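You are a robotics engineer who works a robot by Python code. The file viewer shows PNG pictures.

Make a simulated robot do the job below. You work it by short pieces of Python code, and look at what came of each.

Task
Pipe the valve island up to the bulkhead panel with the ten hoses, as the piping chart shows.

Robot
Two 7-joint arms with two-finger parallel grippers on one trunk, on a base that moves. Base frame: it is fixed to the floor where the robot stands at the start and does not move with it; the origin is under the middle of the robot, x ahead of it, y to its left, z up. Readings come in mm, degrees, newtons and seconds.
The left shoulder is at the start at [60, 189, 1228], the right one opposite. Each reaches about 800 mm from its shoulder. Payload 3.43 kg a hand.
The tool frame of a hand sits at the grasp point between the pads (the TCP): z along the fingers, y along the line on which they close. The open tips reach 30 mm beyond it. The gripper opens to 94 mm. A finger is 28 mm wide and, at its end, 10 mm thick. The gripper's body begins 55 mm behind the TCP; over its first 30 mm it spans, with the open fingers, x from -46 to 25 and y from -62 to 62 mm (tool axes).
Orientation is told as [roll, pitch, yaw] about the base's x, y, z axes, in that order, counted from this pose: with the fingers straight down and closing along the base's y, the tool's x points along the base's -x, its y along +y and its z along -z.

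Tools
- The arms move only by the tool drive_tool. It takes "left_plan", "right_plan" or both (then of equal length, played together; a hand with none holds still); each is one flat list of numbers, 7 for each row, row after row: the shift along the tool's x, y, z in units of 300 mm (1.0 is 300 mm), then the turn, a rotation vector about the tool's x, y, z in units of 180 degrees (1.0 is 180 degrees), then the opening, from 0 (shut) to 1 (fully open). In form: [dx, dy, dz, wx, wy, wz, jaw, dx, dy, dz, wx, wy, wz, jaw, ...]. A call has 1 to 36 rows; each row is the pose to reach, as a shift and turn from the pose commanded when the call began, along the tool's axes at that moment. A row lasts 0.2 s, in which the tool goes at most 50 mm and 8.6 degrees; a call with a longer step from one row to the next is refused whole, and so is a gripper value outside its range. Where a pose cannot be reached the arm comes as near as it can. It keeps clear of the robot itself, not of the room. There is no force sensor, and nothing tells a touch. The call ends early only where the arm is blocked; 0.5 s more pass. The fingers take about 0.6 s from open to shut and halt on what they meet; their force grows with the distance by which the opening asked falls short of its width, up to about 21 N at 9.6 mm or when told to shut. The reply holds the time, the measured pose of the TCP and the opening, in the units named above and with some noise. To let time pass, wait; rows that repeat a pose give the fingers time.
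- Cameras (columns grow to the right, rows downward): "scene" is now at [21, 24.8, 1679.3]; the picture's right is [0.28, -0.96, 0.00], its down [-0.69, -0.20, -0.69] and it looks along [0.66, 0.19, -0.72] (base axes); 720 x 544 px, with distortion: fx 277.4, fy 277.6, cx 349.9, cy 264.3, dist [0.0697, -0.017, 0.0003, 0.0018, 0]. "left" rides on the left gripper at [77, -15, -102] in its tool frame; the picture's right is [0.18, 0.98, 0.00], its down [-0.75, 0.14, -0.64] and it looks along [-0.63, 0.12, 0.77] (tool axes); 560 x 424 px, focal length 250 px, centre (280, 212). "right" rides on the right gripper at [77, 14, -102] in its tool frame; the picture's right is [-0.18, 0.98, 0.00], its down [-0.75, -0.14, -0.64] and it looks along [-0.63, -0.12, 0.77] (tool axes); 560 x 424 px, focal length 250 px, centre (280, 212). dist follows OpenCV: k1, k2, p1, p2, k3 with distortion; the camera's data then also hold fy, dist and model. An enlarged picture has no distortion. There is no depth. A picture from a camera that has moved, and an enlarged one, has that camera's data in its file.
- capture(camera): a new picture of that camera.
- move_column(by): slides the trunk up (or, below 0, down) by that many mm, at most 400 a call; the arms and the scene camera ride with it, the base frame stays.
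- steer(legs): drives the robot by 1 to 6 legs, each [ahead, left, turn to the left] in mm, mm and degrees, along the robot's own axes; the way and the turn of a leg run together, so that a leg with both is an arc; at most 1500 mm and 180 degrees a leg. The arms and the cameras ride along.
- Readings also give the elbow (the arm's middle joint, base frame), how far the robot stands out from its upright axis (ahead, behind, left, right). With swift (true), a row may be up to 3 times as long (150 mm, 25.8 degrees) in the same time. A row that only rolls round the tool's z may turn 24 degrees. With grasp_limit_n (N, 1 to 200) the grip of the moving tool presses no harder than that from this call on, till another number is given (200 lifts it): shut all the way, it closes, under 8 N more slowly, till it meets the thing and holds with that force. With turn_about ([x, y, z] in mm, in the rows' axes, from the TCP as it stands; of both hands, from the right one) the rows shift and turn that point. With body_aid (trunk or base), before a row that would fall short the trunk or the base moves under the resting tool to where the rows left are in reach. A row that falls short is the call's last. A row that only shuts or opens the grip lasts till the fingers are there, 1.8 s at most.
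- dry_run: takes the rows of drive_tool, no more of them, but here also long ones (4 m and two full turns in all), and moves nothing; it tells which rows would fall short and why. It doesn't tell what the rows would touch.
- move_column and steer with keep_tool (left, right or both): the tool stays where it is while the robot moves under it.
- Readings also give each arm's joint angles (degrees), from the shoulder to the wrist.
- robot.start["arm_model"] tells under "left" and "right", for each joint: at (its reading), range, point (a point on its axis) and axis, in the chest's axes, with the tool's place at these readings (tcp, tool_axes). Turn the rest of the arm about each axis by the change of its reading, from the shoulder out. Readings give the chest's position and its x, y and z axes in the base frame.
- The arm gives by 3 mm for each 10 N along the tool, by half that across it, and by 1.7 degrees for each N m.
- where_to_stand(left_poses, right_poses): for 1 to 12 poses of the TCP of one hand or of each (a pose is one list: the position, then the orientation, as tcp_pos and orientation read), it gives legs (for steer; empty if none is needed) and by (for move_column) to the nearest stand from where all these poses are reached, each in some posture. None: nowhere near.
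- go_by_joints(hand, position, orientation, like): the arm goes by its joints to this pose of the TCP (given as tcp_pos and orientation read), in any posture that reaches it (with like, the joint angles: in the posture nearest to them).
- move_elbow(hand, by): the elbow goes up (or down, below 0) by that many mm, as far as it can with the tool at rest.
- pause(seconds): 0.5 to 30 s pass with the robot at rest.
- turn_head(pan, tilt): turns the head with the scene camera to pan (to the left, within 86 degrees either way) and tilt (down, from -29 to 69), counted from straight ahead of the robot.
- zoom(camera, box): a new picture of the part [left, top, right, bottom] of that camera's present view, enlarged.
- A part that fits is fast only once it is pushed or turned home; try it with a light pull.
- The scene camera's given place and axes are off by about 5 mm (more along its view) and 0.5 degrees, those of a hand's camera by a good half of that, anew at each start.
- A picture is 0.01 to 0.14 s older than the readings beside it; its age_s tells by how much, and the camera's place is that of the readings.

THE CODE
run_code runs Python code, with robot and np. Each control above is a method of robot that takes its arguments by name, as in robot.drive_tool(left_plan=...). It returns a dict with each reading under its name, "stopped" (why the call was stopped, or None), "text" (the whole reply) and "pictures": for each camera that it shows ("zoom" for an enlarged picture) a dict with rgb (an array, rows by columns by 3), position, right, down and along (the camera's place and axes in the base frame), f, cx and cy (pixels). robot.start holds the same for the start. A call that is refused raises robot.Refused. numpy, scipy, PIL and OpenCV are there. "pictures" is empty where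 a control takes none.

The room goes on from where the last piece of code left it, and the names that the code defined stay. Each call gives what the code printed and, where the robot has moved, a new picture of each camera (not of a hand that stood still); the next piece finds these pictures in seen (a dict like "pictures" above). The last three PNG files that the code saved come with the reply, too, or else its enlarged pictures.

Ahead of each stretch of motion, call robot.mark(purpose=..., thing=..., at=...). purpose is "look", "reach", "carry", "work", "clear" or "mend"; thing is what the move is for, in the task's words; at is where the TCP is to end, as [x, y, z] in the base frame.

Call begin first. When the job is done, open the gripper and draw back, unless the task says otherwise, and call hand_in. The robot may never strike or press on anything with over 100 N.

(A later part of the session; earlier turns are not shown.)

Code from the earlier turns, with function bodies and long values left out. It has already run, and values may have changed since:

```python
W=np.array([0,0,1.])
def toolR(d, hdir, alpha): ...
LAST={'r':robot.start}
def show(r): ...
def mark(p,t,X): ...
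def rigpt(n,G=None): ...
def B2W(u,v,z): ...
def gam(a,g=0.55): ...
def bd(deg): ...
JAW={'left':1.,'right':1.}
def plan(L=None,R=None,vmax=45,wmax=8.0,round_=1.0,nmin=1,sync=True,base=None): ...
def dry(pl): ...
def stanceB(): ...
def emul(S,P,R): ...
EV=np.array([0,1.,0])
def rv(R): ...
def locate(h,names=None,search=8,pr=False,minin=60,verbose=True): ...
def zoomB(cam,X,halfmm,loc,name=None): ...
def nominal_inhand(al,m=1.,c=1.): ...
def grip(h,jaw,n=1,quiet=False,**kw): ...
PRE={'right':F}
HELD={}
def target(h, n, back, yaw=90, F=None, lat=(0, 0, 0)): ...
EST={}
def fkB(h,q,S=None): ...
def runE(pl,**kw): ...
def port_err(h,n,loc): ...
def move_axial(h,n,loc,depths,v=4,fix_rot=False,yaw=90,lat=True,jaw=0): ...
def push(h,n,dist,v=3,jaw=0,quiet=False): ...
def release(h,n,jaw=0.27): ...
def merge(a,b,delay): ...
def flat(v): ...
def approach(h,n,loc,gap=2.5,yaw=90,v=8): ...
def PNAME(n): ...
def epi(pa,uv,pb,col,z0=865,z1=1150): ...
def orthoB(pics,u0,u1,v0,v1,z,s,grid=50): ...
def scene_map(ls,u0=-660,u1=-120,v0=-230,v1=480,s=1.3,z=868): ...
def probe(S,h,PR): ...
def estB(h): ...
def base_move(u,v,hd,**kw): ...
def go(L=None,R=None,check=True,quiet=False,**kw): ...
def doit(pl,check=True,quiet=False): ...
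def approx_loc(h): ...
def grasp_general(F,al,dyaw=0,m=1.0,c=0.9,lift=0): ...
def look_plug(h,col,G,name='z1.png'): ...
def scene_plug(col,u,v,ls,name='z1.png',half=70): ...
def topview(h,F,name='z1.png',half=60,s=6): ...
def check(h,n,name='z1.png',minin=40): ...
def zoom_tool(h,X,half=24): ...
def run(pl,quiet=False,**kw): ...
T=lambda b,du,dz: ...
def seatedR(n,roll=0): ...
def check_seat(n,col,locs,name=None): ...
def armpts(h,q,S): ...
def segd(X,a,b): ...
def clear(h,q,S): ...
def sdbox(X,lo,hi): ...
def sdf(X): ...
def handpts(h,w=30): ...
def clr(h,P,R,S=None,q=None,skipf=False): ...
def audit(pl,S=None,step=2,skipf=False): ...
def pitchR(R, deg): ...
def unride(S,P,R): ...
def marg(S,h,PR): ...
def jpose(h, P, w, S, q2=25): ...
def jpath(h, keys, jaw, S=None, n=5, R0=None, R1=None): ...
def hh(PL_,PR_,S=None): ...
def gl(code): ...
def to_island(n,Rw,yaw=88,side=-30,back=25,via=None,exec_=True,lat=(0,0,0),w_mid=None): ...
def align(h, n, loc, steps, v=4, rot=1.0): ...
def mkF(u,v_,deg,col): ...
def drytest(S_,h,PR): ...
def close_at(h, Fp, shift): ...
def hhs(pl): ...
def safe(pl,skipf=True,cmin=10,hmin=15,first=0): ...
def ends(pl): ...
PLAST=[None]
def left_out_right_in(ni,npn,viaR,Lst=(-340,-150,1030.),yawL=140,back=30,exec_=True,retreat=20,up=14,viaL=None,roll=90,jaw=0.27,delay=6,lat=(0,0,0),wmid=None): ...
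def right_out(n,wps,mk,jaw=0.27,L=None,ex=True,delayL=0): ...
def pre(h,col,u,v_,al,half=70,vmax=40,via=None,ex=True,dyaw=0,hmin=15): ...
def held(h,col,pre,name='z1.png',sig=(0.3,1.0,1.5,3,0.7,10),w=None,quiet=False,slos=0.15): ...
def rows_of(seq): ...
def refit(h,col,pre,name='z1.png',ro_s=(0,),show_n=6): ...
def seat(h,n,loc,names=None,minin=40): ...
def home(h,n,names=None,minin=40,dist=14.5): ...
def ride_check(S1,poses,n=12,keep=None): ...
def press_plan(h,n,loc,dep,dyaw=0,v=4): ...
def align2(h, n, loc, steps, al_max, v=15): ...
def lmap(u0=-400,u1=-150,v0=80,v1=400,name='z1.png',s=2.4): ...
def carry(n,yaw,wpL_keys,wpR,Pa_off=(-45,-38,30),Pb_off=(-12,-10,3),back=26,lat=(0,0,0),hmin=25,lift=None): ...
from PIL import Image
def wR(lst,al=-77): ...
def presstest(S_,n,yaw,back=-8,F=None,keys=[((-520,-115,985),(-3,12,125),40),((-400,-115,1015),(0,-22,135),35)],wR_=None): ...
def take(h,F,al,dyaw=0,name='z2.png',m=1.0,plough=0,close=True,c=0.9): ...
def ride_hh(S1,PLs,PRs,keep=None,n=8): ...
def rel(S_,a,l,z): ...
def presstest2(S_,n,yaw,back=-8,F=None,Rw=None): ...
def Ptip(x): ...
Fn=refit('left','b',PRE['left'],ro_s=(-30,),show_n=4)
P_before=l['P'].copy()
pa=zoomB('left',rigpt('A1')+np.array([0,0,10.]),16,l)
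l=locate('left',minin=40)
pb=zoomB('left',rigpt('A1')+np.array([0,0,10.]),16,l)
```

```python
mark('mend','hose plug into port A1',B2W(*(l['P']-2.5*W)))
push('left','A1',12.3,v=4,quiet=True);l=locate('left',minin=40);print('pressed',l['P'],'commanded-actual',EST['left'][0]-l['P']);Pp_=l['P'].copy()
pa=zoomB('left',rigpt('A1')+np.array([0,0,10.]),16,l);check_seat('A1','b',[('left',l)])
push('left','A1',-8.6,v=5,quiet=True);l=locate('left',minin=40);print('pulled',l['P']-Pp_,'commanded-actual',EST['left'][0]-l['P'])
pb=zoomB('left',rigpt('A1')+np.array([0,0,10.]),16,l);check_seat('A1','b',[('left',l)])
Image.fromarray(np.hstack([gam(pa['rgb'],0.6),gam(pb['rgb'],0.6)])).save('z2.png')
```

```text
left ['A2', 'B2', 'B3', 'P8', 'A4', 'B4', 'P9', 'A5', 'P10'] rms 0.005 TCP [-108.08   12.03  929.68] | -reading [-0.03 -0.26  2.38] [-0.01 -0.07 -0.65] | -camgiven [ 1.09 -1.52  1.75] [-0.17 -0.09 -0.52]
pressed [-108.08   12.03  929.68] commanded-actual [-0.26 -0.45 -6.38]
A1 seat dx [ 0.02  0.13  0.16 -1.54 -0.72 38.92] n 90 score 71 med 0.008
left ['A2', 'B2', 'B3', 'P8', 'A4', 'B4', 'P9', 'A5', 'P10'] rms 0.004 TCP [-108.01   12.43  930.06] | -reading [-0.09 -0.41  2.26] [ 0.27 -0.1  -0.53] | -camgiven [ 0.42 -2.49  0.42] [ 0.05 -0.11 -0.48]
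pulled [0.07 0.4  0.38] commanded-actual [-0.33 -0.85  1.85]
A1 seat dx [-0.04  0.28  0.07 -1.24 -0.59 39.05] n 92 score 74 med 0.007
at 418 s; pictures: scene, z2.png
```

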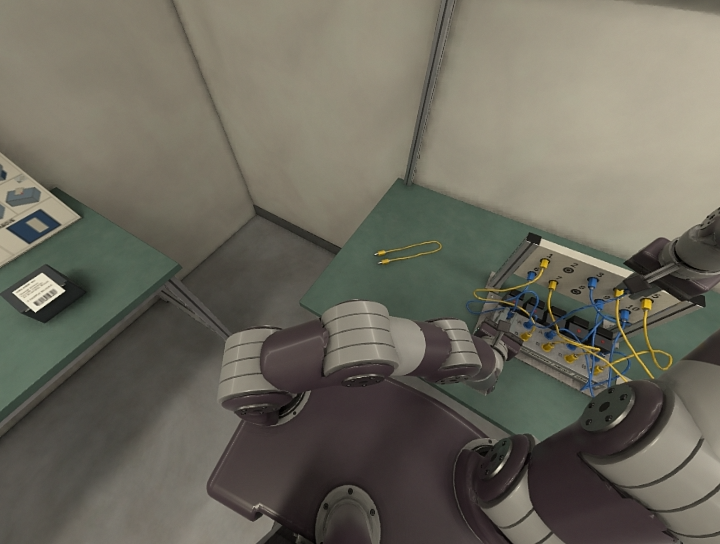

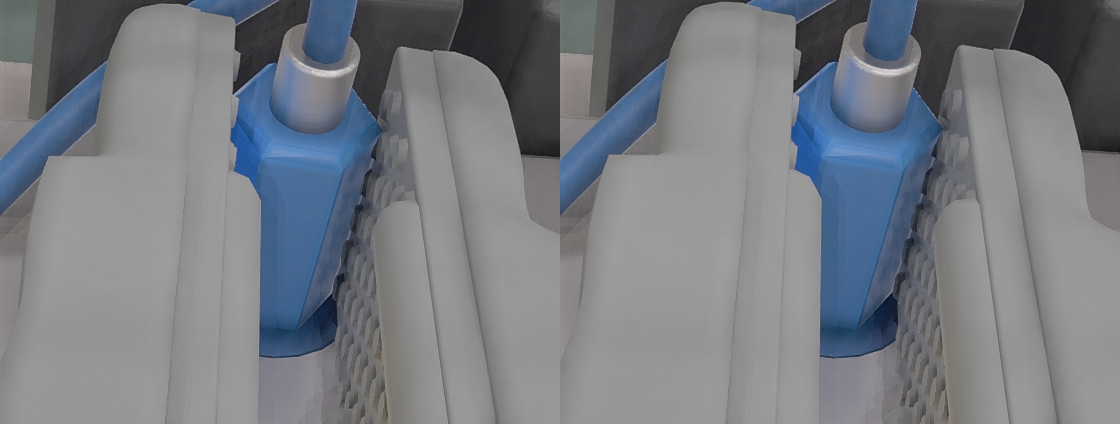

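```python
ls=locate('scene',minin=40,verbose=False)
Fa=scene_plug('y',-490,48,ls,None,half=22);Fb=scene_plug('y',-518,75,ls,'z1.png',half=60)
S4=(-275,-513,100,1212)
for S_ in(stanceB(),S4):
    print('L pick',[int(marg(S_,'left',grasp_general(F_,-78))[0]) for F_ in(Fa,Fb)])
for d in(150,175,200,227):
    print('R dir',d,[[int(marg(S4,'right',grasp_general(mkF(u,v,d,'y'),-55))[0]) for u in(-480,-440,-400)] for v in(-20,30,80)])
Fs_=dict(HELD['right']);X0,R0p=nominal_inhand(-55);Fs_['X']=X0;Fs_['R']=R0p;Fs_['tip']=X0+15*R0p[:,2];print(X0)
for S_ in(S4,(-200,-513,100,1212)):
    print('P8',[int(marg(S_,'right',target('right','P8',b,F=Fs_))[0]) for b in(45,-6)])
for wm in (None,(0,-25,150),(10,-25,140)):
    ok=left_out_right_in('A1','P2',[((35,-42,58),-10),((8,-18,15),-3)],Lst=(-468,30,1010.),yawL=222,delay=6,exec_=False,wmid=wm,viaL=[EST['left'][0]+np.array([-30,-50,35]),np.array([-260,-85,1020.]),np.array([-400,-50,1030.])])
    if safe(PLAST[0],cmin=3): break
pl=PLAST[0];print(wm)
for i,(a,b) in enumerate(zip(pl['left'],pl['right'])): print(i,a[0].round(),b[0].round(),int(hh(a[:2],b[:2])))
```

```text
[[-523.   66.  235.  441.]
 [-495.   40.  234.  423.]]
X [-497.02   41.23  871.  ] deg 227.8 roll 27.7 pitch -0.0 med 0.059 [168] score 101
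[[-523.   66.  235.  436.]
 [-495.   40.  234.  422.]]
X [-525.18   67.05  871.  ] deg 227.1 roll 29.7 pitch -0.0 med 0.062 [167] score 100
L pick [-2, -12]
L pick [-16, -99]
R dir 150 [[56, 59, 58], [39, 43, 45], [36, 32, 31]]
R dir 175 [[27, 25, 24], [23, 22, 21], [15, 16, 16]]
R dir 200 [[8, 9, 9], [-2, 0, 1], [-99, -99, -99]]
R dir 227 [[-99, -18, -14], [-99, -99, -99], [-99, -99, -99]]
[-9.45  0.   38.24]
P8 [47, 46]
P8 [45, 50]
held right dx [  0.15  -0.01   0.15   0.01   0.01 -28.53] X [-15.42   0.15  30.07] tip [-30.09   0.16  33.23] alpha -77.8 med 0.035 n 93 score 68 corner margin 1.41
[ -51.85   89.53 1079.98] (np.float64(21.452686691792202), array([16.01, 38.  ,  0.4 , 96.  ,  2.4 , 33.55, -8.16]))
hand-hand 187 183 177 165 154 145 145 140 145 160 179 200 221 238 252 269 min 140 | left margin -3 clear 25 island at 0 | right margin 14 clear 47 panel at 12 OK
dry 15 rows: left hand would fall short: row 15 (row 15: joint 6 at its end (1 is at the shoulder); short by 8.0 mm and 1.0 degrees; the last pose is in reach with the trunk moved by 50.0 mm; with body_aid the robot looks for a place from which the rows are in reach)
hand-hand 187 183 177 165 154 145 145 140 145 160 179 200 221 238 252 269 min 140 | left margin -3 clear 25 island at 0 | right margin 14 clear 47 panel at 12 OK
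dry 15 rows: left hand would fall short: row 15 (row 15: joint 6 at its end (1 is at the shoulder); short by 8.0 mm and 1.0 degrees; the last pose is in reach with the trunk moved by 50.0 mm; with body_aid the robot looks for a place from which the rows are in reach)
held right dx [  0.17  -0.     0.16  -0.04   0.03 -28.48] X [-15.44   0.17  30.06] tip [-30.1    0.17  33.21] alpha -77.9 med 0.033 n 93 score 68 corner margin 1.42
[ -51.85   89.54 1079.99] (np.float64(21.37048347487643), array([16.01, 38.  ,  0.44, 95.92,  2.37, 33.63, -8.11]))
hand-hand 187 183 175 161 149 148 162 175 183 184 185 193 206 225 246 269 min 148 | left margin -3 clear 25 island at 0 | right margin 14 clear 47 panel at 12 OK
dry 15 rows: left hand would fall short: row 15 (row 15: joint 6 at its end (1 is at the shoulder); short by 5.0 mm and 2.0 degrees; the last pose is in reach with the trunk moved by 50.0 mm; with body_aid the robot looks for a place from which the rows are in reach)
hand-hand 187 183 175 161 149 148 162 175 183 184 185 193 206 225 246 269 min 148 | left margin -3 clear 25 island at 0 | right margin 14 clear 47 panel at 12 OK
dry 15 rows: left hand would fall short: row 15 (row 15: joint 6 at its end (1 is at the shoulder); short by 5.0 mm and 2.0 degrees; the last pose is in reach with the trunk moved by 50.0 mm; with body_aid the robot looks for a place from which the rows are in reach)
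held right dx [  0.15  -0.02   0.14   0.04  -0.02 -28.54] X [-15.42   0.15  30.08] tip [-30.08   0.14  33.24] alpha -77.8 med 0.037 n 92 score 68 corner margin 1.40
[ -51.85   89.52 1079.98] (np.float64(21.505033001524865), array([16.02, 38.  ,  0.37, 96.04,  2.42, 33.49, -8.21]))
hand-hand 187 183 176 163 150 145 152 157 162 169 173 182 195 212 231 249 269 min 145 | left margin -3 clear 25 island at 0 | right margin 14 clear 47 panel at 12 OK
dry 16 rows: left hand would fall short: row 16 (row 16: joint 6 at its end (1 is at the shoulder); short by 6.0 mm and 2.0 degrees; the last pose is in reach with the trunk moved by 50.0 mm; with body_aid the robot looks for a place from which the rows are in reach)
hand-hand 187 183 176 163 150 145 152 157 162 169 173 182 195 212 231 249 269 min 145 | left margin -3 clear 25 island at 0 | right margin 14 clear 47 panel at 12 OK
dry 16 rows: left hand would fall short: row 16 (row 16: joint 6 at its end (1 is at the shoulder); short by 6.0 mm and 2.0 degrees; the last pose is in reach with the trunk moved by 50.0 mm; with body_aid the robot looks for a place from which the rows are in reach)
(10, -25, 140)
0 [-108.   12.  929.] [  20.   70. 1155.] 187
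1 [-110.    0.  937.] [  20.   70. 1155.] 183
2 [-116.   -9.  946.] [  20.   70. 1155.] 176
3 [-128.  -16.  958.] [  20.   70. 1155.] 163
4 [-143.  -22.  973.] [  20.   70. 1155.] 150
5 [-164.  -26.  985.] [  20.   70. 1155.] 145
6 [-195.  -22.  992.] [  20.   70. 1155.] 152
7 [-231.  -16.  998.] [   2.   59. 1147.] 157
8 [-270.  -10. 1005.] [ -15.   53. 1135.] 162
9 [-307.   -4. 1010.] [ -29.   59. 1118.] 169
10 [-331.    1. 1011.] [ -40.   70. 1100.] 173
11 [-353.    5. 1011.] [ -48.   80. 1088.] 182
12 [-376.   10. 1011.] [ -52.   90. 1080.] 195
13 [-399.   15. 1011.] [ -52.   90. 1080.] 212
14 [-422.   20. 1010.] [ -52.   90. 1080.] 231
15 [-445.   25. 1010.] [ -52.   90. 1080.] 249
16 [-468.   30. 1010.] [ -52.   90. 1080.] 269
at 418 s; pictures: scene, z1.png
```

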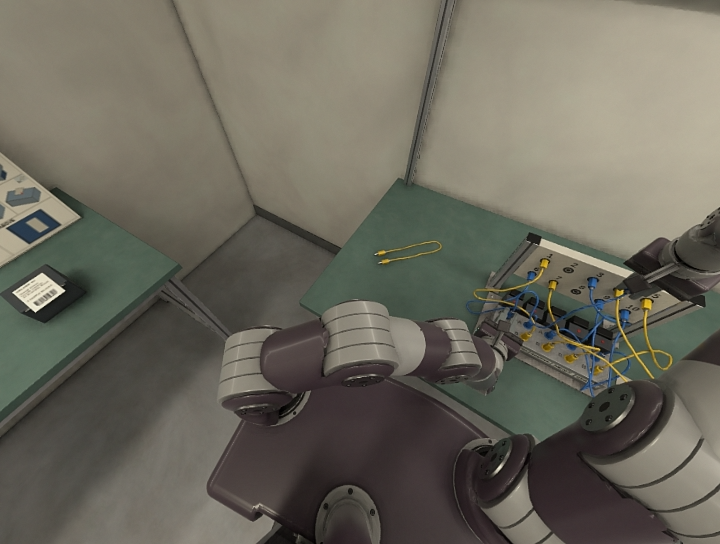

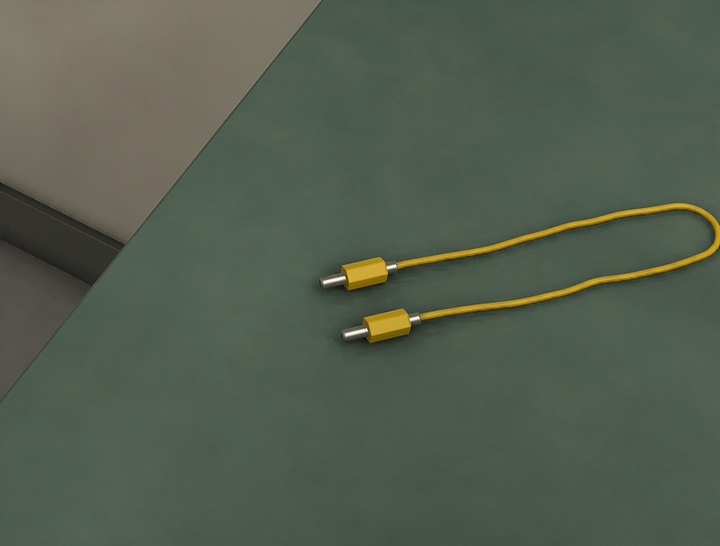

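```python
ok=left_out_right_in('A1','P2',[((35,-42,58),-10),((8,-18,15),-3)],Lst=(-462,0,1010.),yawL=212,delay=5,viaL=[EST['left'][0]+np.array([-30,-52,33]),np.array([-260,-85,1015.]),np.array([-400,-50,1025.])],lat=(-1.5,0,0))
if ok:
    l=check('right','P2');ls=locate('scene',minin=40,verbose=False)
    if ls['C'] is not None: pB=zoomB('scene',np.array([-80,40,1000.]),130,ls,'z2.png')
```

```text
held right dx [  0.16  -0.01   0.16  -0.03   0.01 -28.48] X [-15.43   0.16  30.07] tip [-30.1    0.16  33.22] alpha -77.9 med 0.031 n 91 score 67 corner margin 1.42
[ -53.34   89.54 1079.99] (np.float64(21.424428979085427), array([15.82, 38.  ,  0.38, 96.01,  2.32, 33.58, -7.9 ]))
hand-hand 187 183 177 166 155 147 131 124 124 138 162 181 202 218 231 248 min 124 | left margin 4 clear 25 island at 0 | right margin 14 clear 47 panel at 11 OK
dry 15 rows: every row is in reach
left B [-463.21   -5.67 1009.8 ] o [-0.1, -11.9, -178.4] w 29.9 q [-16.  57. -14.  95. -12.  49. 137.]
right B [ -54.56   90.28 1076.9 ] o [0.1, -12.1, 58.5] w 13.6 q [16. 30. 16. 87.  2. 35. -8.]
base [-278.1  -482.45] 99.7 chest z 1213.4 t 423.2 stopped None
  err left [-1.21 -5.67 -0.2 ] [ 0.09 -0.03  1.  ]
  err right [-1.21  0.75 -3.09] [-0.02  0.1  -0.07]
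held right dx [ 0.   -0.01  0.08  0.02 -0.34 25.71] X [-15.36   0.    30.06] tip [-30.02  -0.09  33.22] alpha -77.8 med 0.023 n 88 score 72 corner margin 1.34
right ['P1', 'P6', 'P2', 'A3', 'P8', 'A4', 'P4', 'P9', 'A5', 'P5', 'P10'] rms 0.007 TCP [ -52.67   89.16 1080.35] | -reading [ 1.88 -1.12  3.45] [-0.05  0.09 -0.27] | -camgiven [ 2.99 -0.64  3.24] [-0.06  0.07 -0.02]
port P2 tip lateral [-0.45  0.    0.3 ] depth -15.49 tilt [-0.12  0.   -0.7 ]
at 423 s; pictures: scene, right, left, z1.png, z2.png
```

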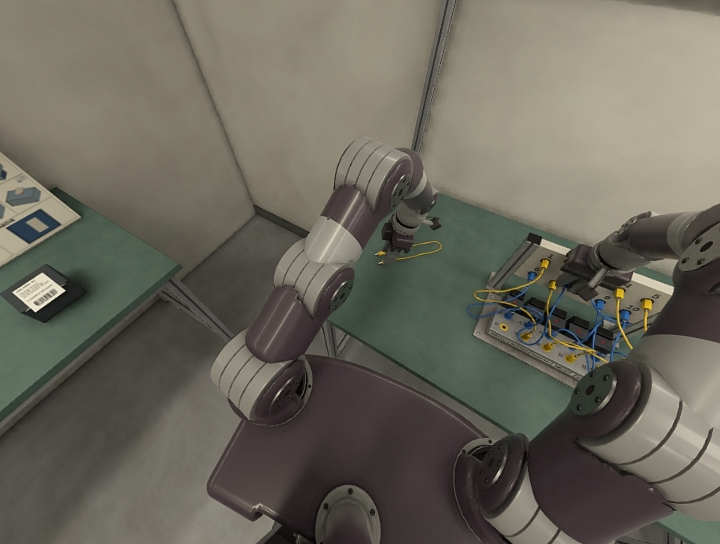

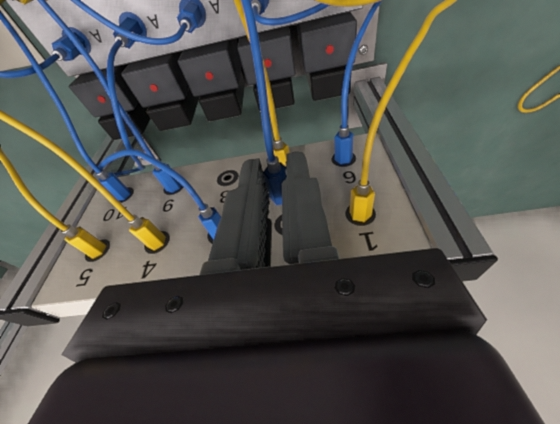

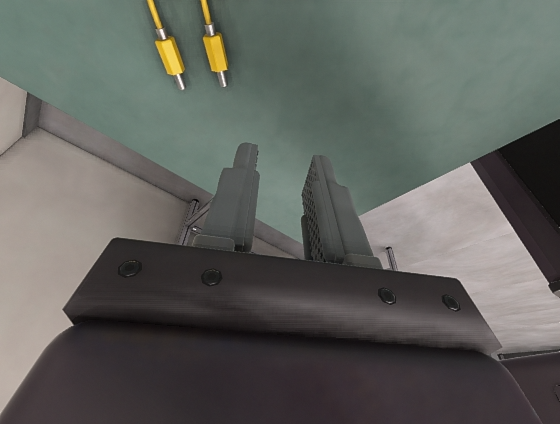

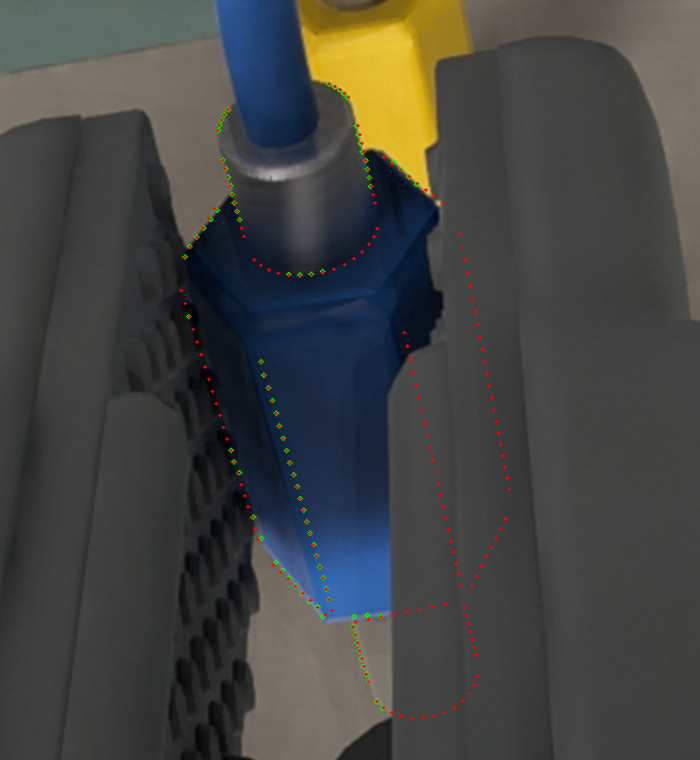

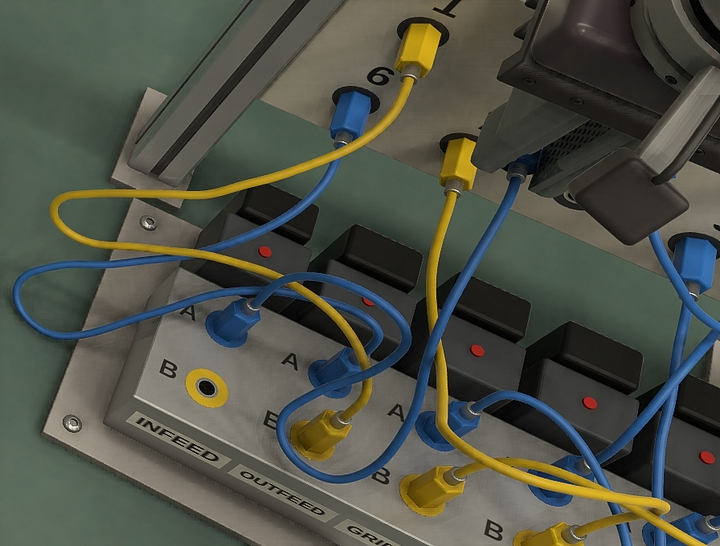

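```python
def home(h,n,names=None,minin=40,dist=14.5,back=8.5):
    push(h,n,dist,v=4,quiet=True);l=check(h,n,minin=minin)
    if l['C'] is None: return l,False
    el,dep=port_err(h,n,l);print('commanded-actual',EST[h][0]-l['P']);Pp=l['P'].copy()
    if dep<14.1 or HELD[h]['med']>0.05: print('NOT HOME or poor fit');return l,False
    push(h,n,-back,v=5,quiet=True);l=check(h,n,minin=minin)
    if l['C'] is None: return l,False
    el,dep2=port_err(h,n,l);show(LAST['r']);print('commanded-actual',EST[h][0]-l['P'],'moved',l['P']-Pp)
    return l,dep2>dep-0.6
mark('work','hose plug into port 2',B2W(*(l['P']+30*EV)))
runE(align('right','P2',l,[(-4,0),(-1.5,0),(7,0)],v=4.5,rot=0.5),quiet=True)
l=check('right','P2')
el,dep=port_err('right','P2',l);print('commanded-actual',EST['right'][0]-l['P'])
if dep>4 and HELD['right']['med']<0.05:
    l,ok=home('right','P2');print(ok)
```

```text
held right dx [ 0.06 -0.01  0.07 -0.   -0.27 25.98] X [-15.35   0.06  30.06] tip [-30.01  -0.01  33.21] alpha -77.9 med 0.025 n 84 score 65 corner margin 1.33
right ['P1', 'P6', 'P3', 'P8', 'P4', 'P9', 'A5', 'P5', 'P10'] rms 0.005 TCP [ -52.12  109.61 1080.04] | -reading [1.4  0.3  2.54] [-0.17  0.2  -0.45] | -camgiven [ 2.53 -0.82  3.88] [-0.3  -0.07 -0.09]
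port P2 tip lateral [ 0.02  0.   -0.01] depth 4.95 tilt [-0.12  0.   -0.54]
port P2 tip lateral [ 0.02  0.   -0.01] depth 4.95 tilt [-0.12  0.   -0.54]
commanded-actual [ 0.12  2.   -0.03]
held right dx [ 0.2   0.14  0.23 -0.72  0.16 26.74] X [-15.53   0.2   29.94] tip [-30.23   0.25  32.92] alpha -78.6 med 0.024 n 74 score 59 corner margin 1.49
right ['P1', 'P6', 'P7', 'P3', 'P8', 'P4', 'P9', 'P5', 'P10'] rms 0.005 TCP [ -52.01  119.78 1080.27] | -reading [ 1.83 -1.4   2.07] [ 0.02  0.08 -0.48] | -camgiven [ 2.09 -1.03  3.7 ] [-0.13 -0.03 -0.04]
port P2 tip lateral [-0.18  0.    0.28] depth 15.08 tilt [ 0.19  0.   -0.02]
port P2 tip lateral [-0.18  0.    0.28] depth 15.08 tilt [ 0.19  0.   -0.02]
commanded-actual [ 0.01  6.34 -0.26]
held right dx [  0.04  -0.01   0.08   0.03  -0.27 -28.53] X [-15.35   0.04  30.06] tip [-30.01  -0.03  33.22] alpha -77.8 med 0.021 n 69 score 58 corner margin 1.33
right ['P1', 'P6', 'P7', 'P3', 'P8', 'P4', 'P9', 'P5', 'P10'] rms 0.006 TCP [ -52.01  119.24 1079.83] | -reading [ 1.87 -0.27  1.53] [-0.06  0.07 -0.26] | -camgiven [ 2.33 -0.94  2.6 ] [-0.22  0.01  0.01]
port P2 tip lateral [0.09 0.   0.09] depth 14.82 tilt [ 0.37  0.   -0.42]
port P2 tip lateral [0.09 0.   0.09] depth 14.82 tilt [ 0.37  0.   -0.42]
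left B [-463.55   -3.77 1009.1 ] o [0.0, -11.9, -178.4] w 29.9 q [-16.  57. -14.  95. -12.  49. 137.]
right B [ -53.89  119.51 1078.3 ] o [0.0, -12.6, 58.7] w 13.6 q [16. 35. 14. 81.  2. 38. -8.]
base [-278.04 -482.18] 99.8 chest z 1214.6 t 426.3 stopped None
commanded-actual [ 0.01 -1.63  0.19] moved [ 0.   -0.54 -0.44]
True
at 426 s; pictures: scene, right, z1.png
```

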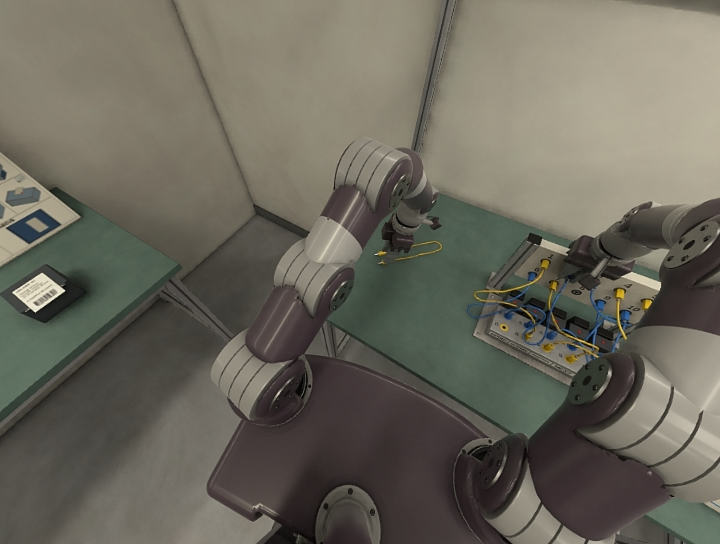

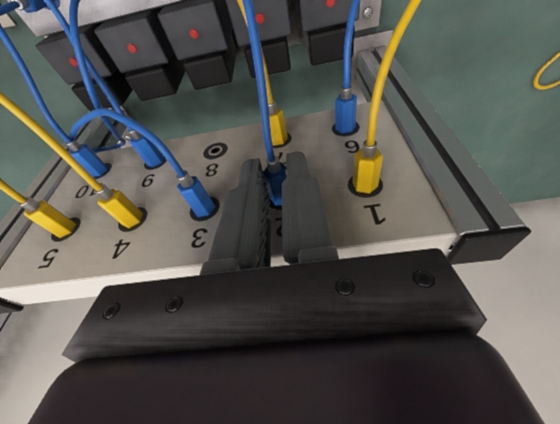

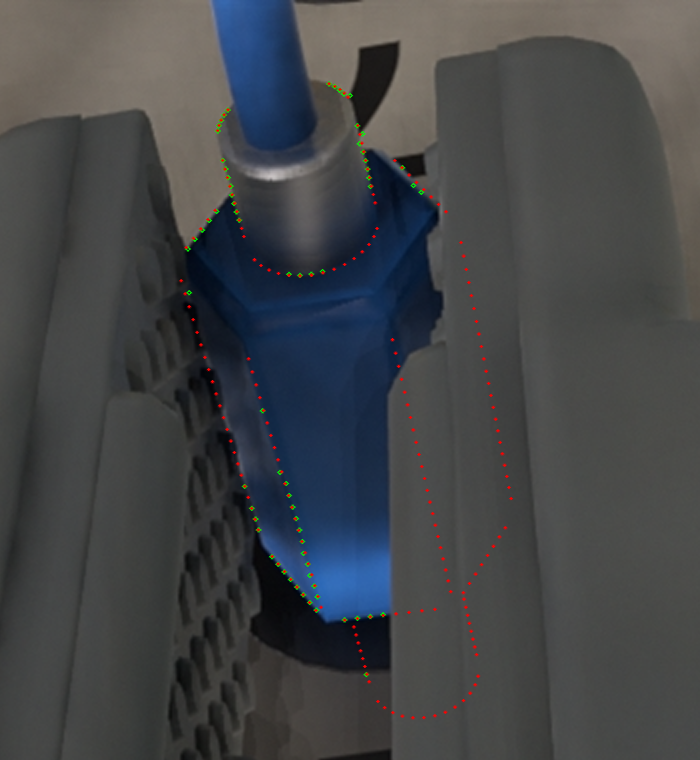

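```python
F=pre('left','y',-489,50,-78,half=22,ex=False,dyaw=-10)
for al,dy in((-78,0),(-78,-10),(-80,-10),(-80,-14),(-78,-16)):
    G=grasp_general(F,al,dy,c=0.5,m=1.3);m,q=marg(stanceB(),'left',G)
    pl=plan(L=[(G[0]+50*W,G[1],0.3),(G[0]+25*W,G[1],0.3,18),(G[0],G[1],0.3,12)],base={'left':estB('left')});print(al,dy,int(m),q.round(),end=' ');dry(pl)
S4=(-275,-513,100,1212)
Rw=[(np.array([-20,60,1150.]),toolR(bd(100),W,-70),0.32)]
def presstest3(S_,n,yaw,back=-8,F=None,Rw=None,keys=None):
    Pl0,Rl0=estB('left');q0=np.array(LAST['r']['left_joint angles']);S=stanceB()
    Pi,Ri=emul(S_,*target('left',n,26,yaw=yaw,F=F));Ph,_=emul(S_,*target('left',n,back,yaw=yaw,F=F));Pa=Pi+np.array([-45,-30,40]);q1=marg(S,'left',(Pa,Ri))[1]
    keys=keys or [((-420,-70,1020),(-3,12,135),30),((-340,-90,1030),(0,-22,138),30)]
    wpL=jpath('left',[(Pl0,q0[4:],q0[1])]+keys+[(Pa,q1[4:],q1[1])],0,R0=Rl0,R1=Ri,n=3)+[(Pi,Ri,0,25),(Ph,Ri,0,12)]
    pl=plan(L=wpL,R=Rw,base={h:estB(h) for h in('left','right')},vmax=45,wmax=8.4,sync=False);print(np.round(S_),yaw,int(marg(S,'left',(Ph,Ri))[0]),end=' ');return dry(pl)
for S_,yaw in((stanceB(),80),(stanceB()[:3]+(1165,),80),(S4,82),(S4[:3]+(1190,),82),((-260,-520,104,1212),86)):
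    presstest3(S_,'B1',yaw,Rw=Rw)
```

```text
X [-495.55   43.78  871.  ] deg 226.8 roll 28.2 pitch 0.0 med 0.019 [168] score 128
hh at grasp 284 margin at grasp 0 clear (np.float64(81.35921618952057), 'table')
hand-hand 250 263 277 282 282 min 250 | left margin -1 clear 106 table at 4 OK
dry 4 rows: every row is in reach
-78 0 -3 [-12.  83.  -9.  57.  -9.  58. 144.] dry 6 rows: left hand would fall short: row 2, 3, 4, 5, 6 (row 2: joint 6 at its end (1 is at the shoulder); short by 12.0 mm and 2.0 degrees; no clear posture reaches the last pose from here; it does with the base 100.0 mm ahead and 0.0 to the left; it does with the tool turned by [14.0, 4.0, -3.0] degrees about the base axes; with body_aid the robot looks for a place from which the rows are in reach)
-78 -10 0 [-13.  83. -12.  62. -11.  55. 137.] dry 6 rows: every row is in reach
-80 -10 2 [-12.  83. -15.  66. -10.  52. 136.] dry 6 rows: every row is in reach
-80 -14 4 [-12.  80. -10.  65. -11.  51. 132.] dry 6 rows: every row is in reach
-78 -16 2 [-13.  83. -14.  65. -12.  53. 132.] dry 6 rows: every row is in reach
[-278. -482.  100. 1215.] 80 9 dry 19 rows: every row is in reach
[-278. -482.  100. 1165.] 80 15 dry 19 rows: every row is in reach
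[-275 -513  100 1212] 82 13 dry 19 rows: every row is in reach
[-275 -513  100 1190] 82 15 dry 19 rows: every row is in reach
[-260 -520  104 1212] 86 16 dry 19 rows: every row is in reach
at 426 s; pictures: scene, 3695_zoom.png, 3696_zoom.png
```

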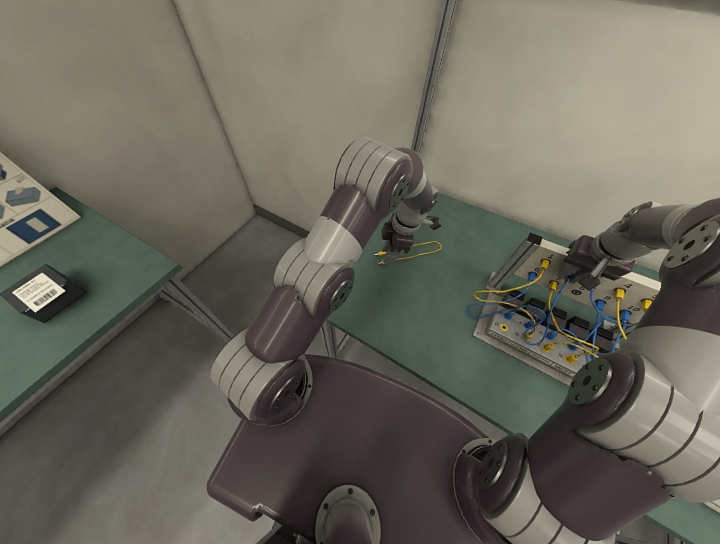

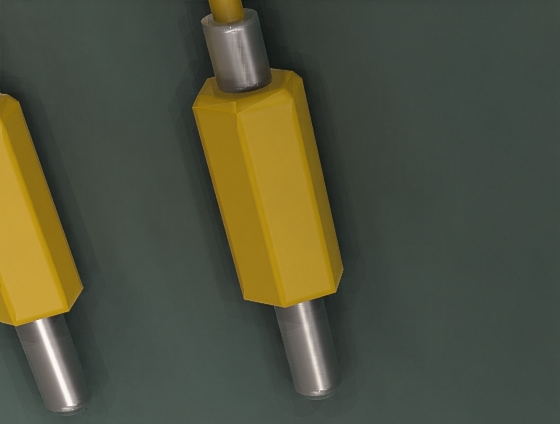

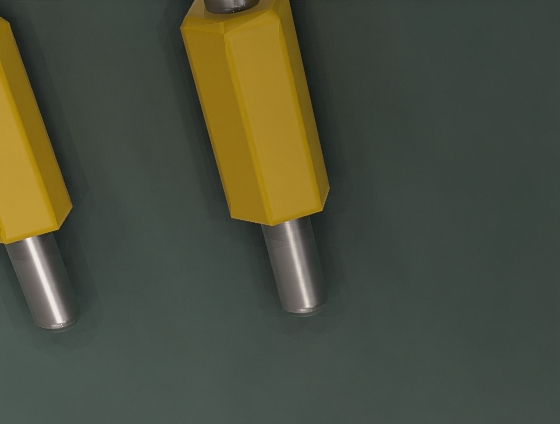

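```python
G=grasp_general(F,-79,-12,c=0.5,m=1.3,lift=25)
wpL=[(G[0]+28*W,G[1],0.30),(G[0],G[1],0.30,18)]
ok=right_out('P2',[(np.array([-35,62,1160.]),toolR(bd(98),W,-70),0.32)],('reach','yellow hose plug'),L=wpL,ex=False)
if ok:
    P0=EST['right'][0];mark('clear','hose in bulkhead port 2',B2W(-35,62,1160));release('right','P2',0.27)
    mark('reach','yellow hose plug',B2W(*(G[0]-25*W)));runE(PLAST[0])
    F=look_plug('left','y',F);topview('left',F,'z2.png')
    lr=locate('right',minin=30);ims=[check_seat(n,c_,[('right',lr)]) for n,c_ in(('P2','b'),('A1','b'))];Image.fromarray(np.hstack(ims)).save('z3.png')
```

```text
hand-hand 250 268 273 284 310 min 250 | right margin 14 clear 42 panel at 0 | left margin 0 clear 106 table at 4 OK
dry 4 rows: every row is in reach
left B [-480.84   53.74  920.  ] o [0.0, -11.2, -175.8] w 29.9 q [-13.  78. -13.  70. -11.  53. 136.]
right B [ -36.48   62.77 1157.3 ] o [-0.3, -20.2, 67.0] w 29.3 q [ 21.  15.  16.  97.  11.  34. -28.]
base [-278.1  -482.45] 99.7 chest z 1213.9 t 428.8 stopped None
  err right [-1.48  0.77 -2.7 ] [ 0.24 -0.25  0.3 ]
  err left [-0.7  -3.8  -1.02] [-0.12  0.16  0.78]
X [-496.75   43.83  870.3 ] deg 227.0 roll 28.7 pitch -0.5 med 0.008 [156] score 149
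right ['P1', 'P6', 'P2', 'P7', 'P3', 'P8', 'P4', 'P9', 'P5', 'P10'] rms 0.003 TCP [ -34.71   61.17 1160.59] | -reading [ 1.76 -1.6   3.29] [ 0.02 -0.05 -0.32] | -camgiven [ 0.72 -1.38  3.13] [-0.05 -0.07  0.04]
P2 seat dx [ 0.07 -0.19  0.05 -0.46 -0.04 31.27] n 175 score 123 med 0.032
A1 seat dx [0. 0. 0. 0. 0. 0.] n 0 score 0 med 9.000
at 429 s; pictures: scene, right, left, z1.png, z2.png, z3.png
```

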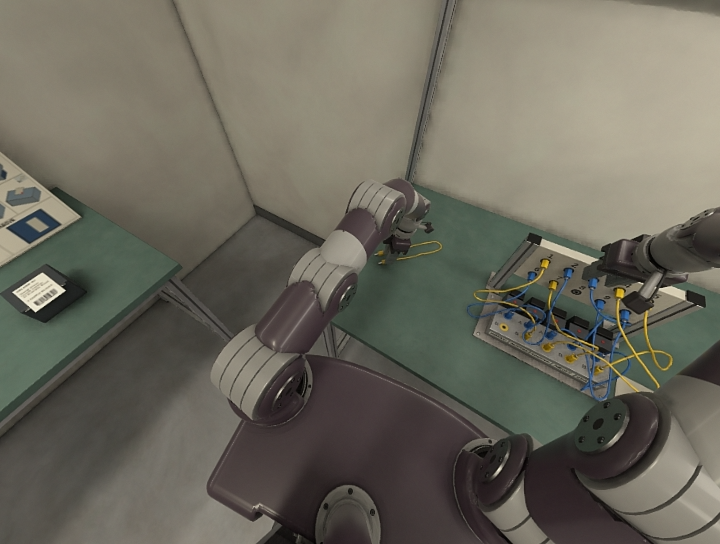

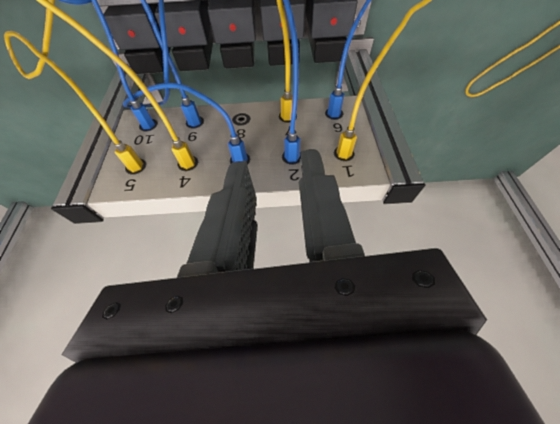

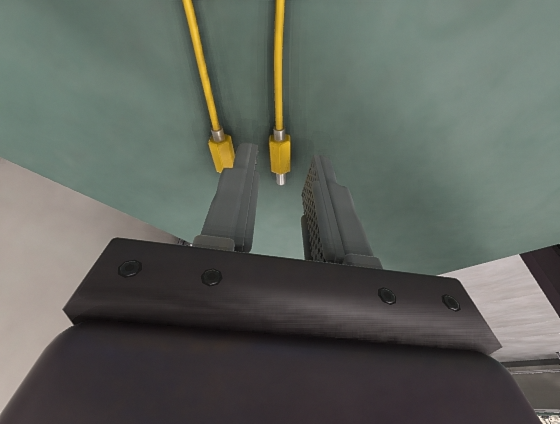

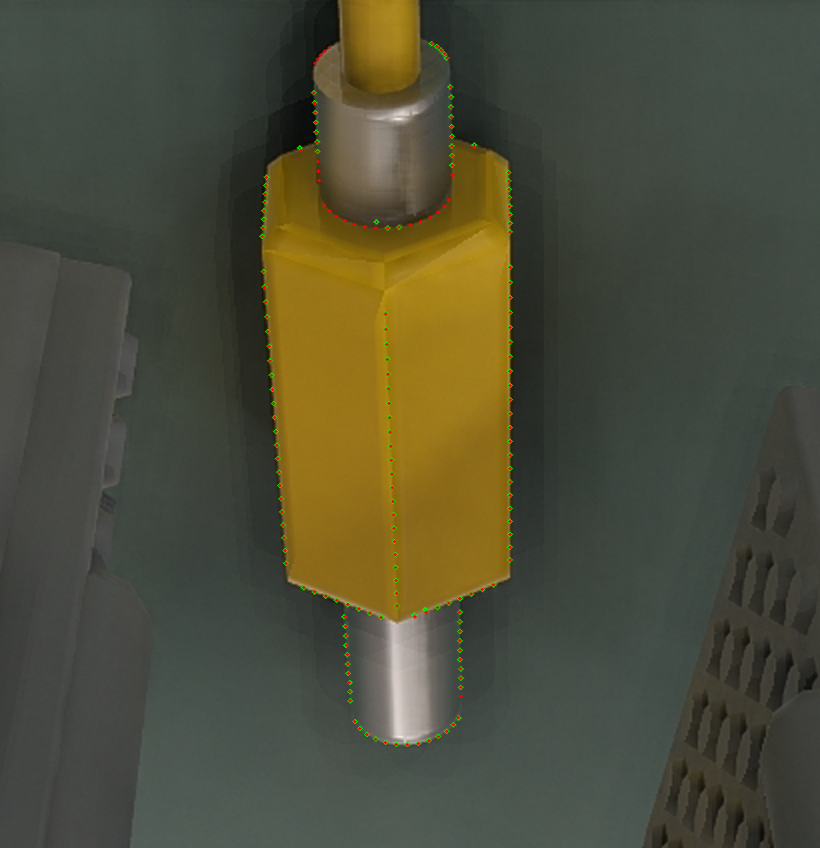

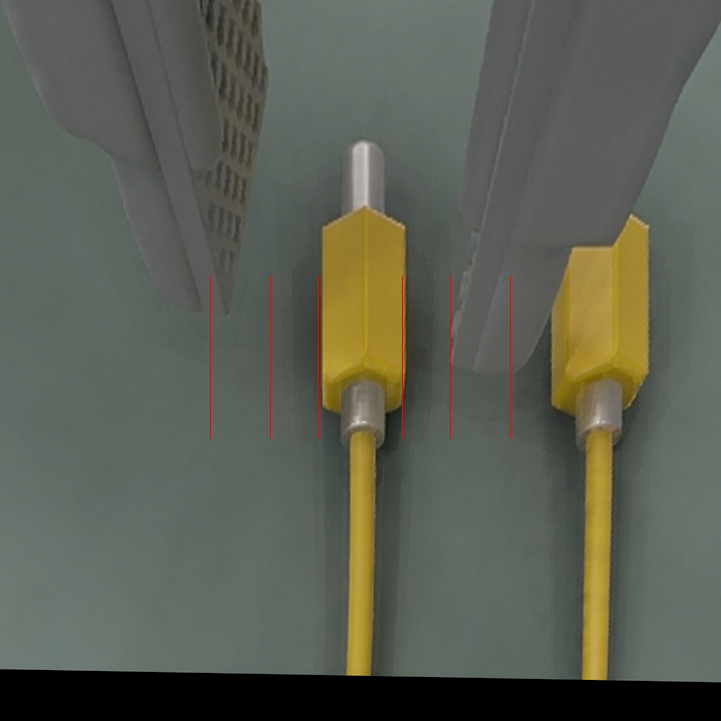

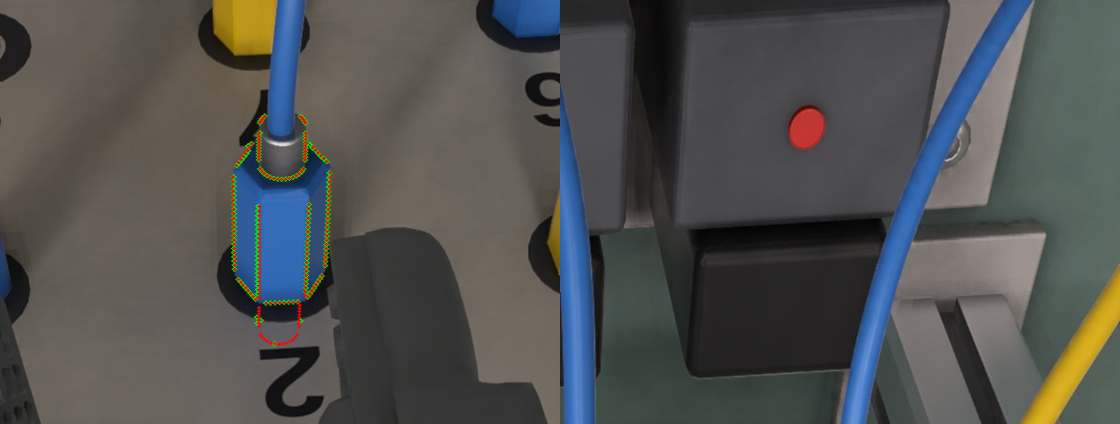

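```python
JAW['left']=0.27
take('left',F,-79,dyaw=-12,c=0.8,m=1.5,close=False)
Fp=PRE['left'];print(Fp['R'][:,2])
a=np.radians(Fp['al']);d0=np.array([np.sin(a),0,np.cos(a)]);Xm=Fp['X']-12*Fp['R'][:,2];Xn=Xm+12*d0;Xn[1]=0
print('expected X',Xn,'corner margin',(Xn-np.array([-14,0,30.]))@d0)
```

```text
dry 2 rows: every row is in reach
inhand left dx [ 0.57 -0.19 -0.23  0.03  0.19 -0.09] X [-15.16   3.    28.7 ] tip [-29.55   6.17  31.5 ] alpha -79.0 med 0.009 n 152 score 145
[-0.96  0.21  0.19]
expected X [-15.43   0.    28.75] corner margin 1.1597590422103
at 430 s; pictures: scene, left, z1.png
```

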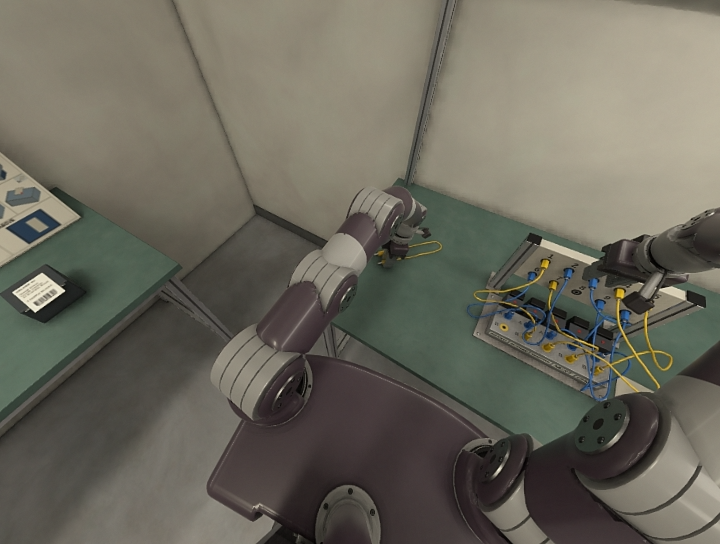

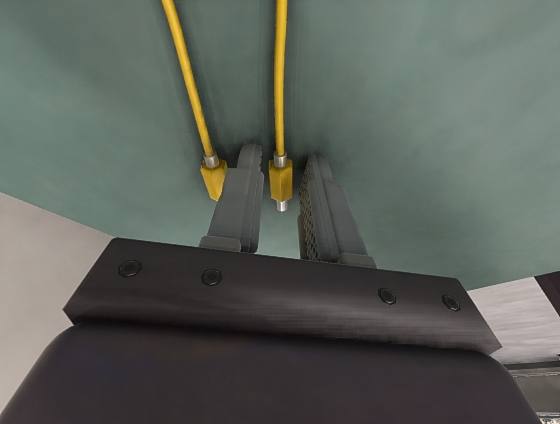

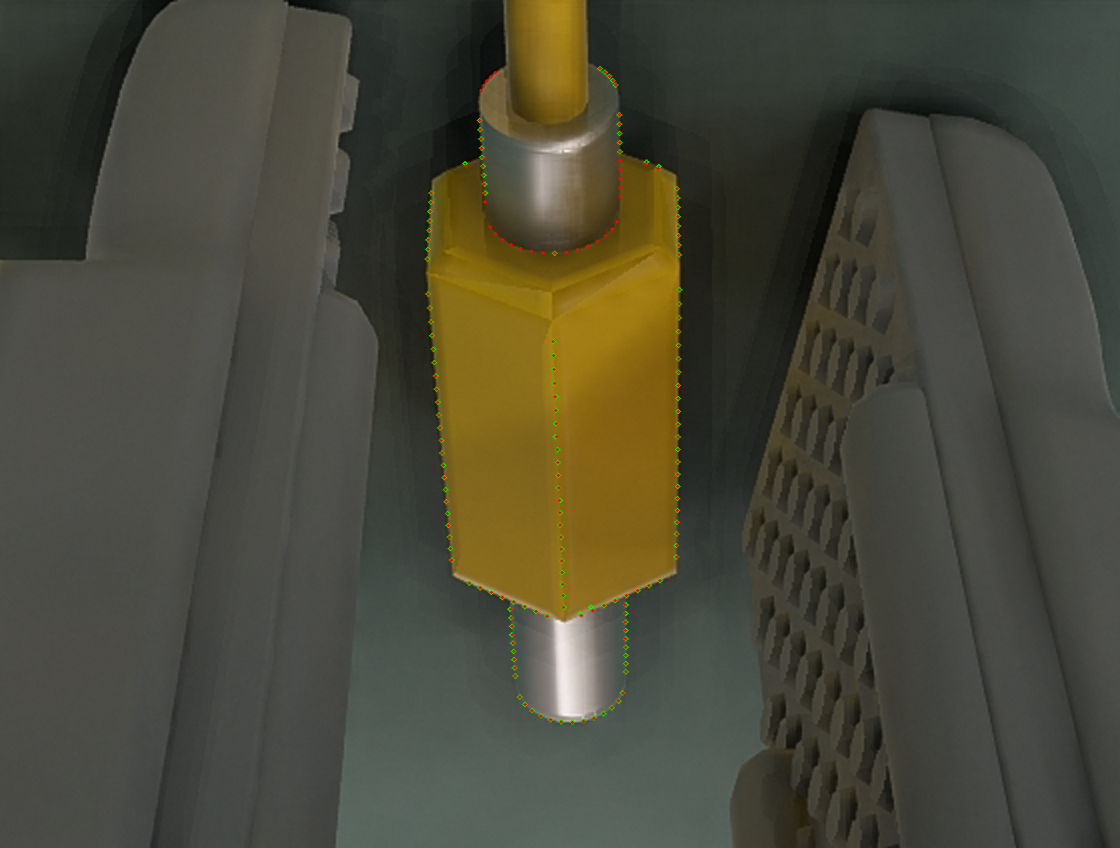

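```python
grip('left',0)
Fq=dict(Fp);Fq['X']=Xn;e1=np.array([0,1.,0]);Fq['R']=np.column_stack([e1,np.cross(d0,e1),d0]);PRE['left']=Fq
HELD['left']=held('left','y',Fq,name='z1.png')
def carry1(n,yaw,keys,lift,Pa_off=(-45,-32,40),Pb_off=(-10,-10,4),back=25,lat=(0,0,0),R=None):
    Pl0,Rl0=estB('left');q0=np.array(LAST['r']['left_joint angles']);S=stanceB()
    Pi,Ri=target('left',n,back,yaw=yaw,lat=lat);Pa=Pi+np.array(Pa_off);q1=marg(S,'left',(Pa,Ri))[1];Pl1=Pl0+np.array(lift);q0=marg(S,'left',(Pl1,Rl0))[1]
    wp=[(Pl1,Rl0,0,18)]+jpath('left',[(Pl1,q0[4:],q0[1])]+keys+[(Pa,q1[4:],q1[1])],0,R0=Rl0,R1=Ri,n=4)+[(Pi+np.array(Pb_off),Ri,0,22),(Pi,Ri,0,12)]
    pl=plan(L=wp,R=R,base={h:estB(h) for h in('left','right')},vmax=36,wmax=8.3,sync=False);ok=safe(pl,hmin=25)
    if ok:
        Ph=target('left',n,-8,yaw=yaw)[0];pl2={h:list(s) for h,s in pl.items()}
        for t in(0.5,1):
            pl2['left'].append((Pi*(1-t)+Ph*t,Ri,0))
            if 'right' in pl2: pl2['right'].append(pl2['right'][-1])
        ok='every row' in dry(pl2)['text']
    return pl,ok
for yaw in(81,78):
    pl,ok=carry1('B1',yaw,[((-400,-95,1020),(-3,12,135),30),((-320,-115,1060),(0,-22,138),26)],(3,-8,28));print(yaw,ok)
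    if ok: break
for i,a in enumerate(pl['left']): print(i,a[0].round(),(a[1]@HELD['left']['R'][:,2]).round(2))
```

```text
left B [-483.65   52.96  895.5 ] o [0.1, -10.2, -175.8] w 12.3 q [-12.  80. -12.  68. -10.  51. 135.]
right B [ -35.91   62.42 1158.5 ] o [-0.3, -20.1, 66.9] w 29.3 q [ 21.  15.  16.  97.  11.  34. -28.]
base [-278.1  -482.45] 99.7 chest z 1213.9 t 430.2 stopped None
held left dx [-0.2   0.25  0.35 -0.43 -0.25  1.84] X [-15.82  -0.2   28.57] tip [-30.56  -0.27  31.33] alpha -79.4 med 0.012 n 76 score 62 corner margin 1.52
hand-hand 316 306 291 260 233 215 190 167 157 164 166 165 min 157 | left margin 2 clear 56 table at 23 OK
dry 23 rows: left hand would fall short: row 11, 12, 13, 14, 15, 16, 17, 19 (row 11: joint 2, 7 at its end (1 is at the shoulder); short by 23.0 mm and 6.0 degrees; another posture of the arm reaches the last pose; with body_aid the robot looks for a place from which the rows are in reach)
81 False
hand-hand 316 312 305 298 290 274 257 243 229 220 212 199 184 172 163 159 161 166 168 166 169 168 165 min 159 | left margin 2 clear 56 table at 22 OK
dry 22 rows: left hand would fall short: row 10, 11, 12, 13, 14, 15 (row 10: joint 2, 7 at its end (1 is at the shoulder); short by 8.0 mm and 2.0 degrees; another posture of the arm reaches the last pose; with body_aid the robot looks for a place from which the rows are in reach)
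78 False
0 [-481.   58.  896.] [-0.82 -0.57 -0.  ]
1 [-479.   53.  913.] [-0.82 -0.57 -0.  ]
2 [-472.   37.  930.] [-0.83 -0.56 -0.02]
3 [-458.   13.  948.] [-0.83 -0.55 -0.06]
4 [-444.  -15.  966.] [-0.84 -0.54 -0.11]
5 [-429.  -42.  985.] [-0.84 -0.52 -0.17]
6 [-414.  -69. 1003.] [-0.84 -0.49 -0.23]
7 [-397.  -91. 1020.] [-0.85 -0.44 -0.3 ]
8 [-373. -102. 1034.] [-0.84 -0.37 -0.38]
9 [-347. -108. 1047.] [-0.83 -0.29 -0.47]
10 [-321. -111. 1055.] [-0.8  -0.22 -0.56]
11 [-294. -106. 1050.] [-0.74 -0.23 -0.63]
12 [-268.  -97. 1040.] [-0.65 -0.27 -0.71]
13 [-243.  -88. 1030.] [-0.56 -0.27 -0.78]
14 [-220.  -80. 1021.] [-0.47 -0.25 -0.85]
15 [-200.  -73. 1014.] [-0.36 -0.21 -0.91]
16 [-184.  -67. 1007.] [-0.25 -0.16 -0.95]
17 [-171.  -63. 1002.] [-0.14 -0.09 -0.99]
18 [-158.  -57.  996.] [-0.04 -0.03 -1.  ]
19 [-144.  -50.  985.] [ 0. -0. -1.]
20 [-130.  -41.  971.] [ 0. -0. -1.]
21 [-118.  -33.  961.] [-0. -0. -1.]
22 [-109.  -25.  956.] [-0.  0. -1.]
at 430 s; pictures: scene, left, z1.png
```

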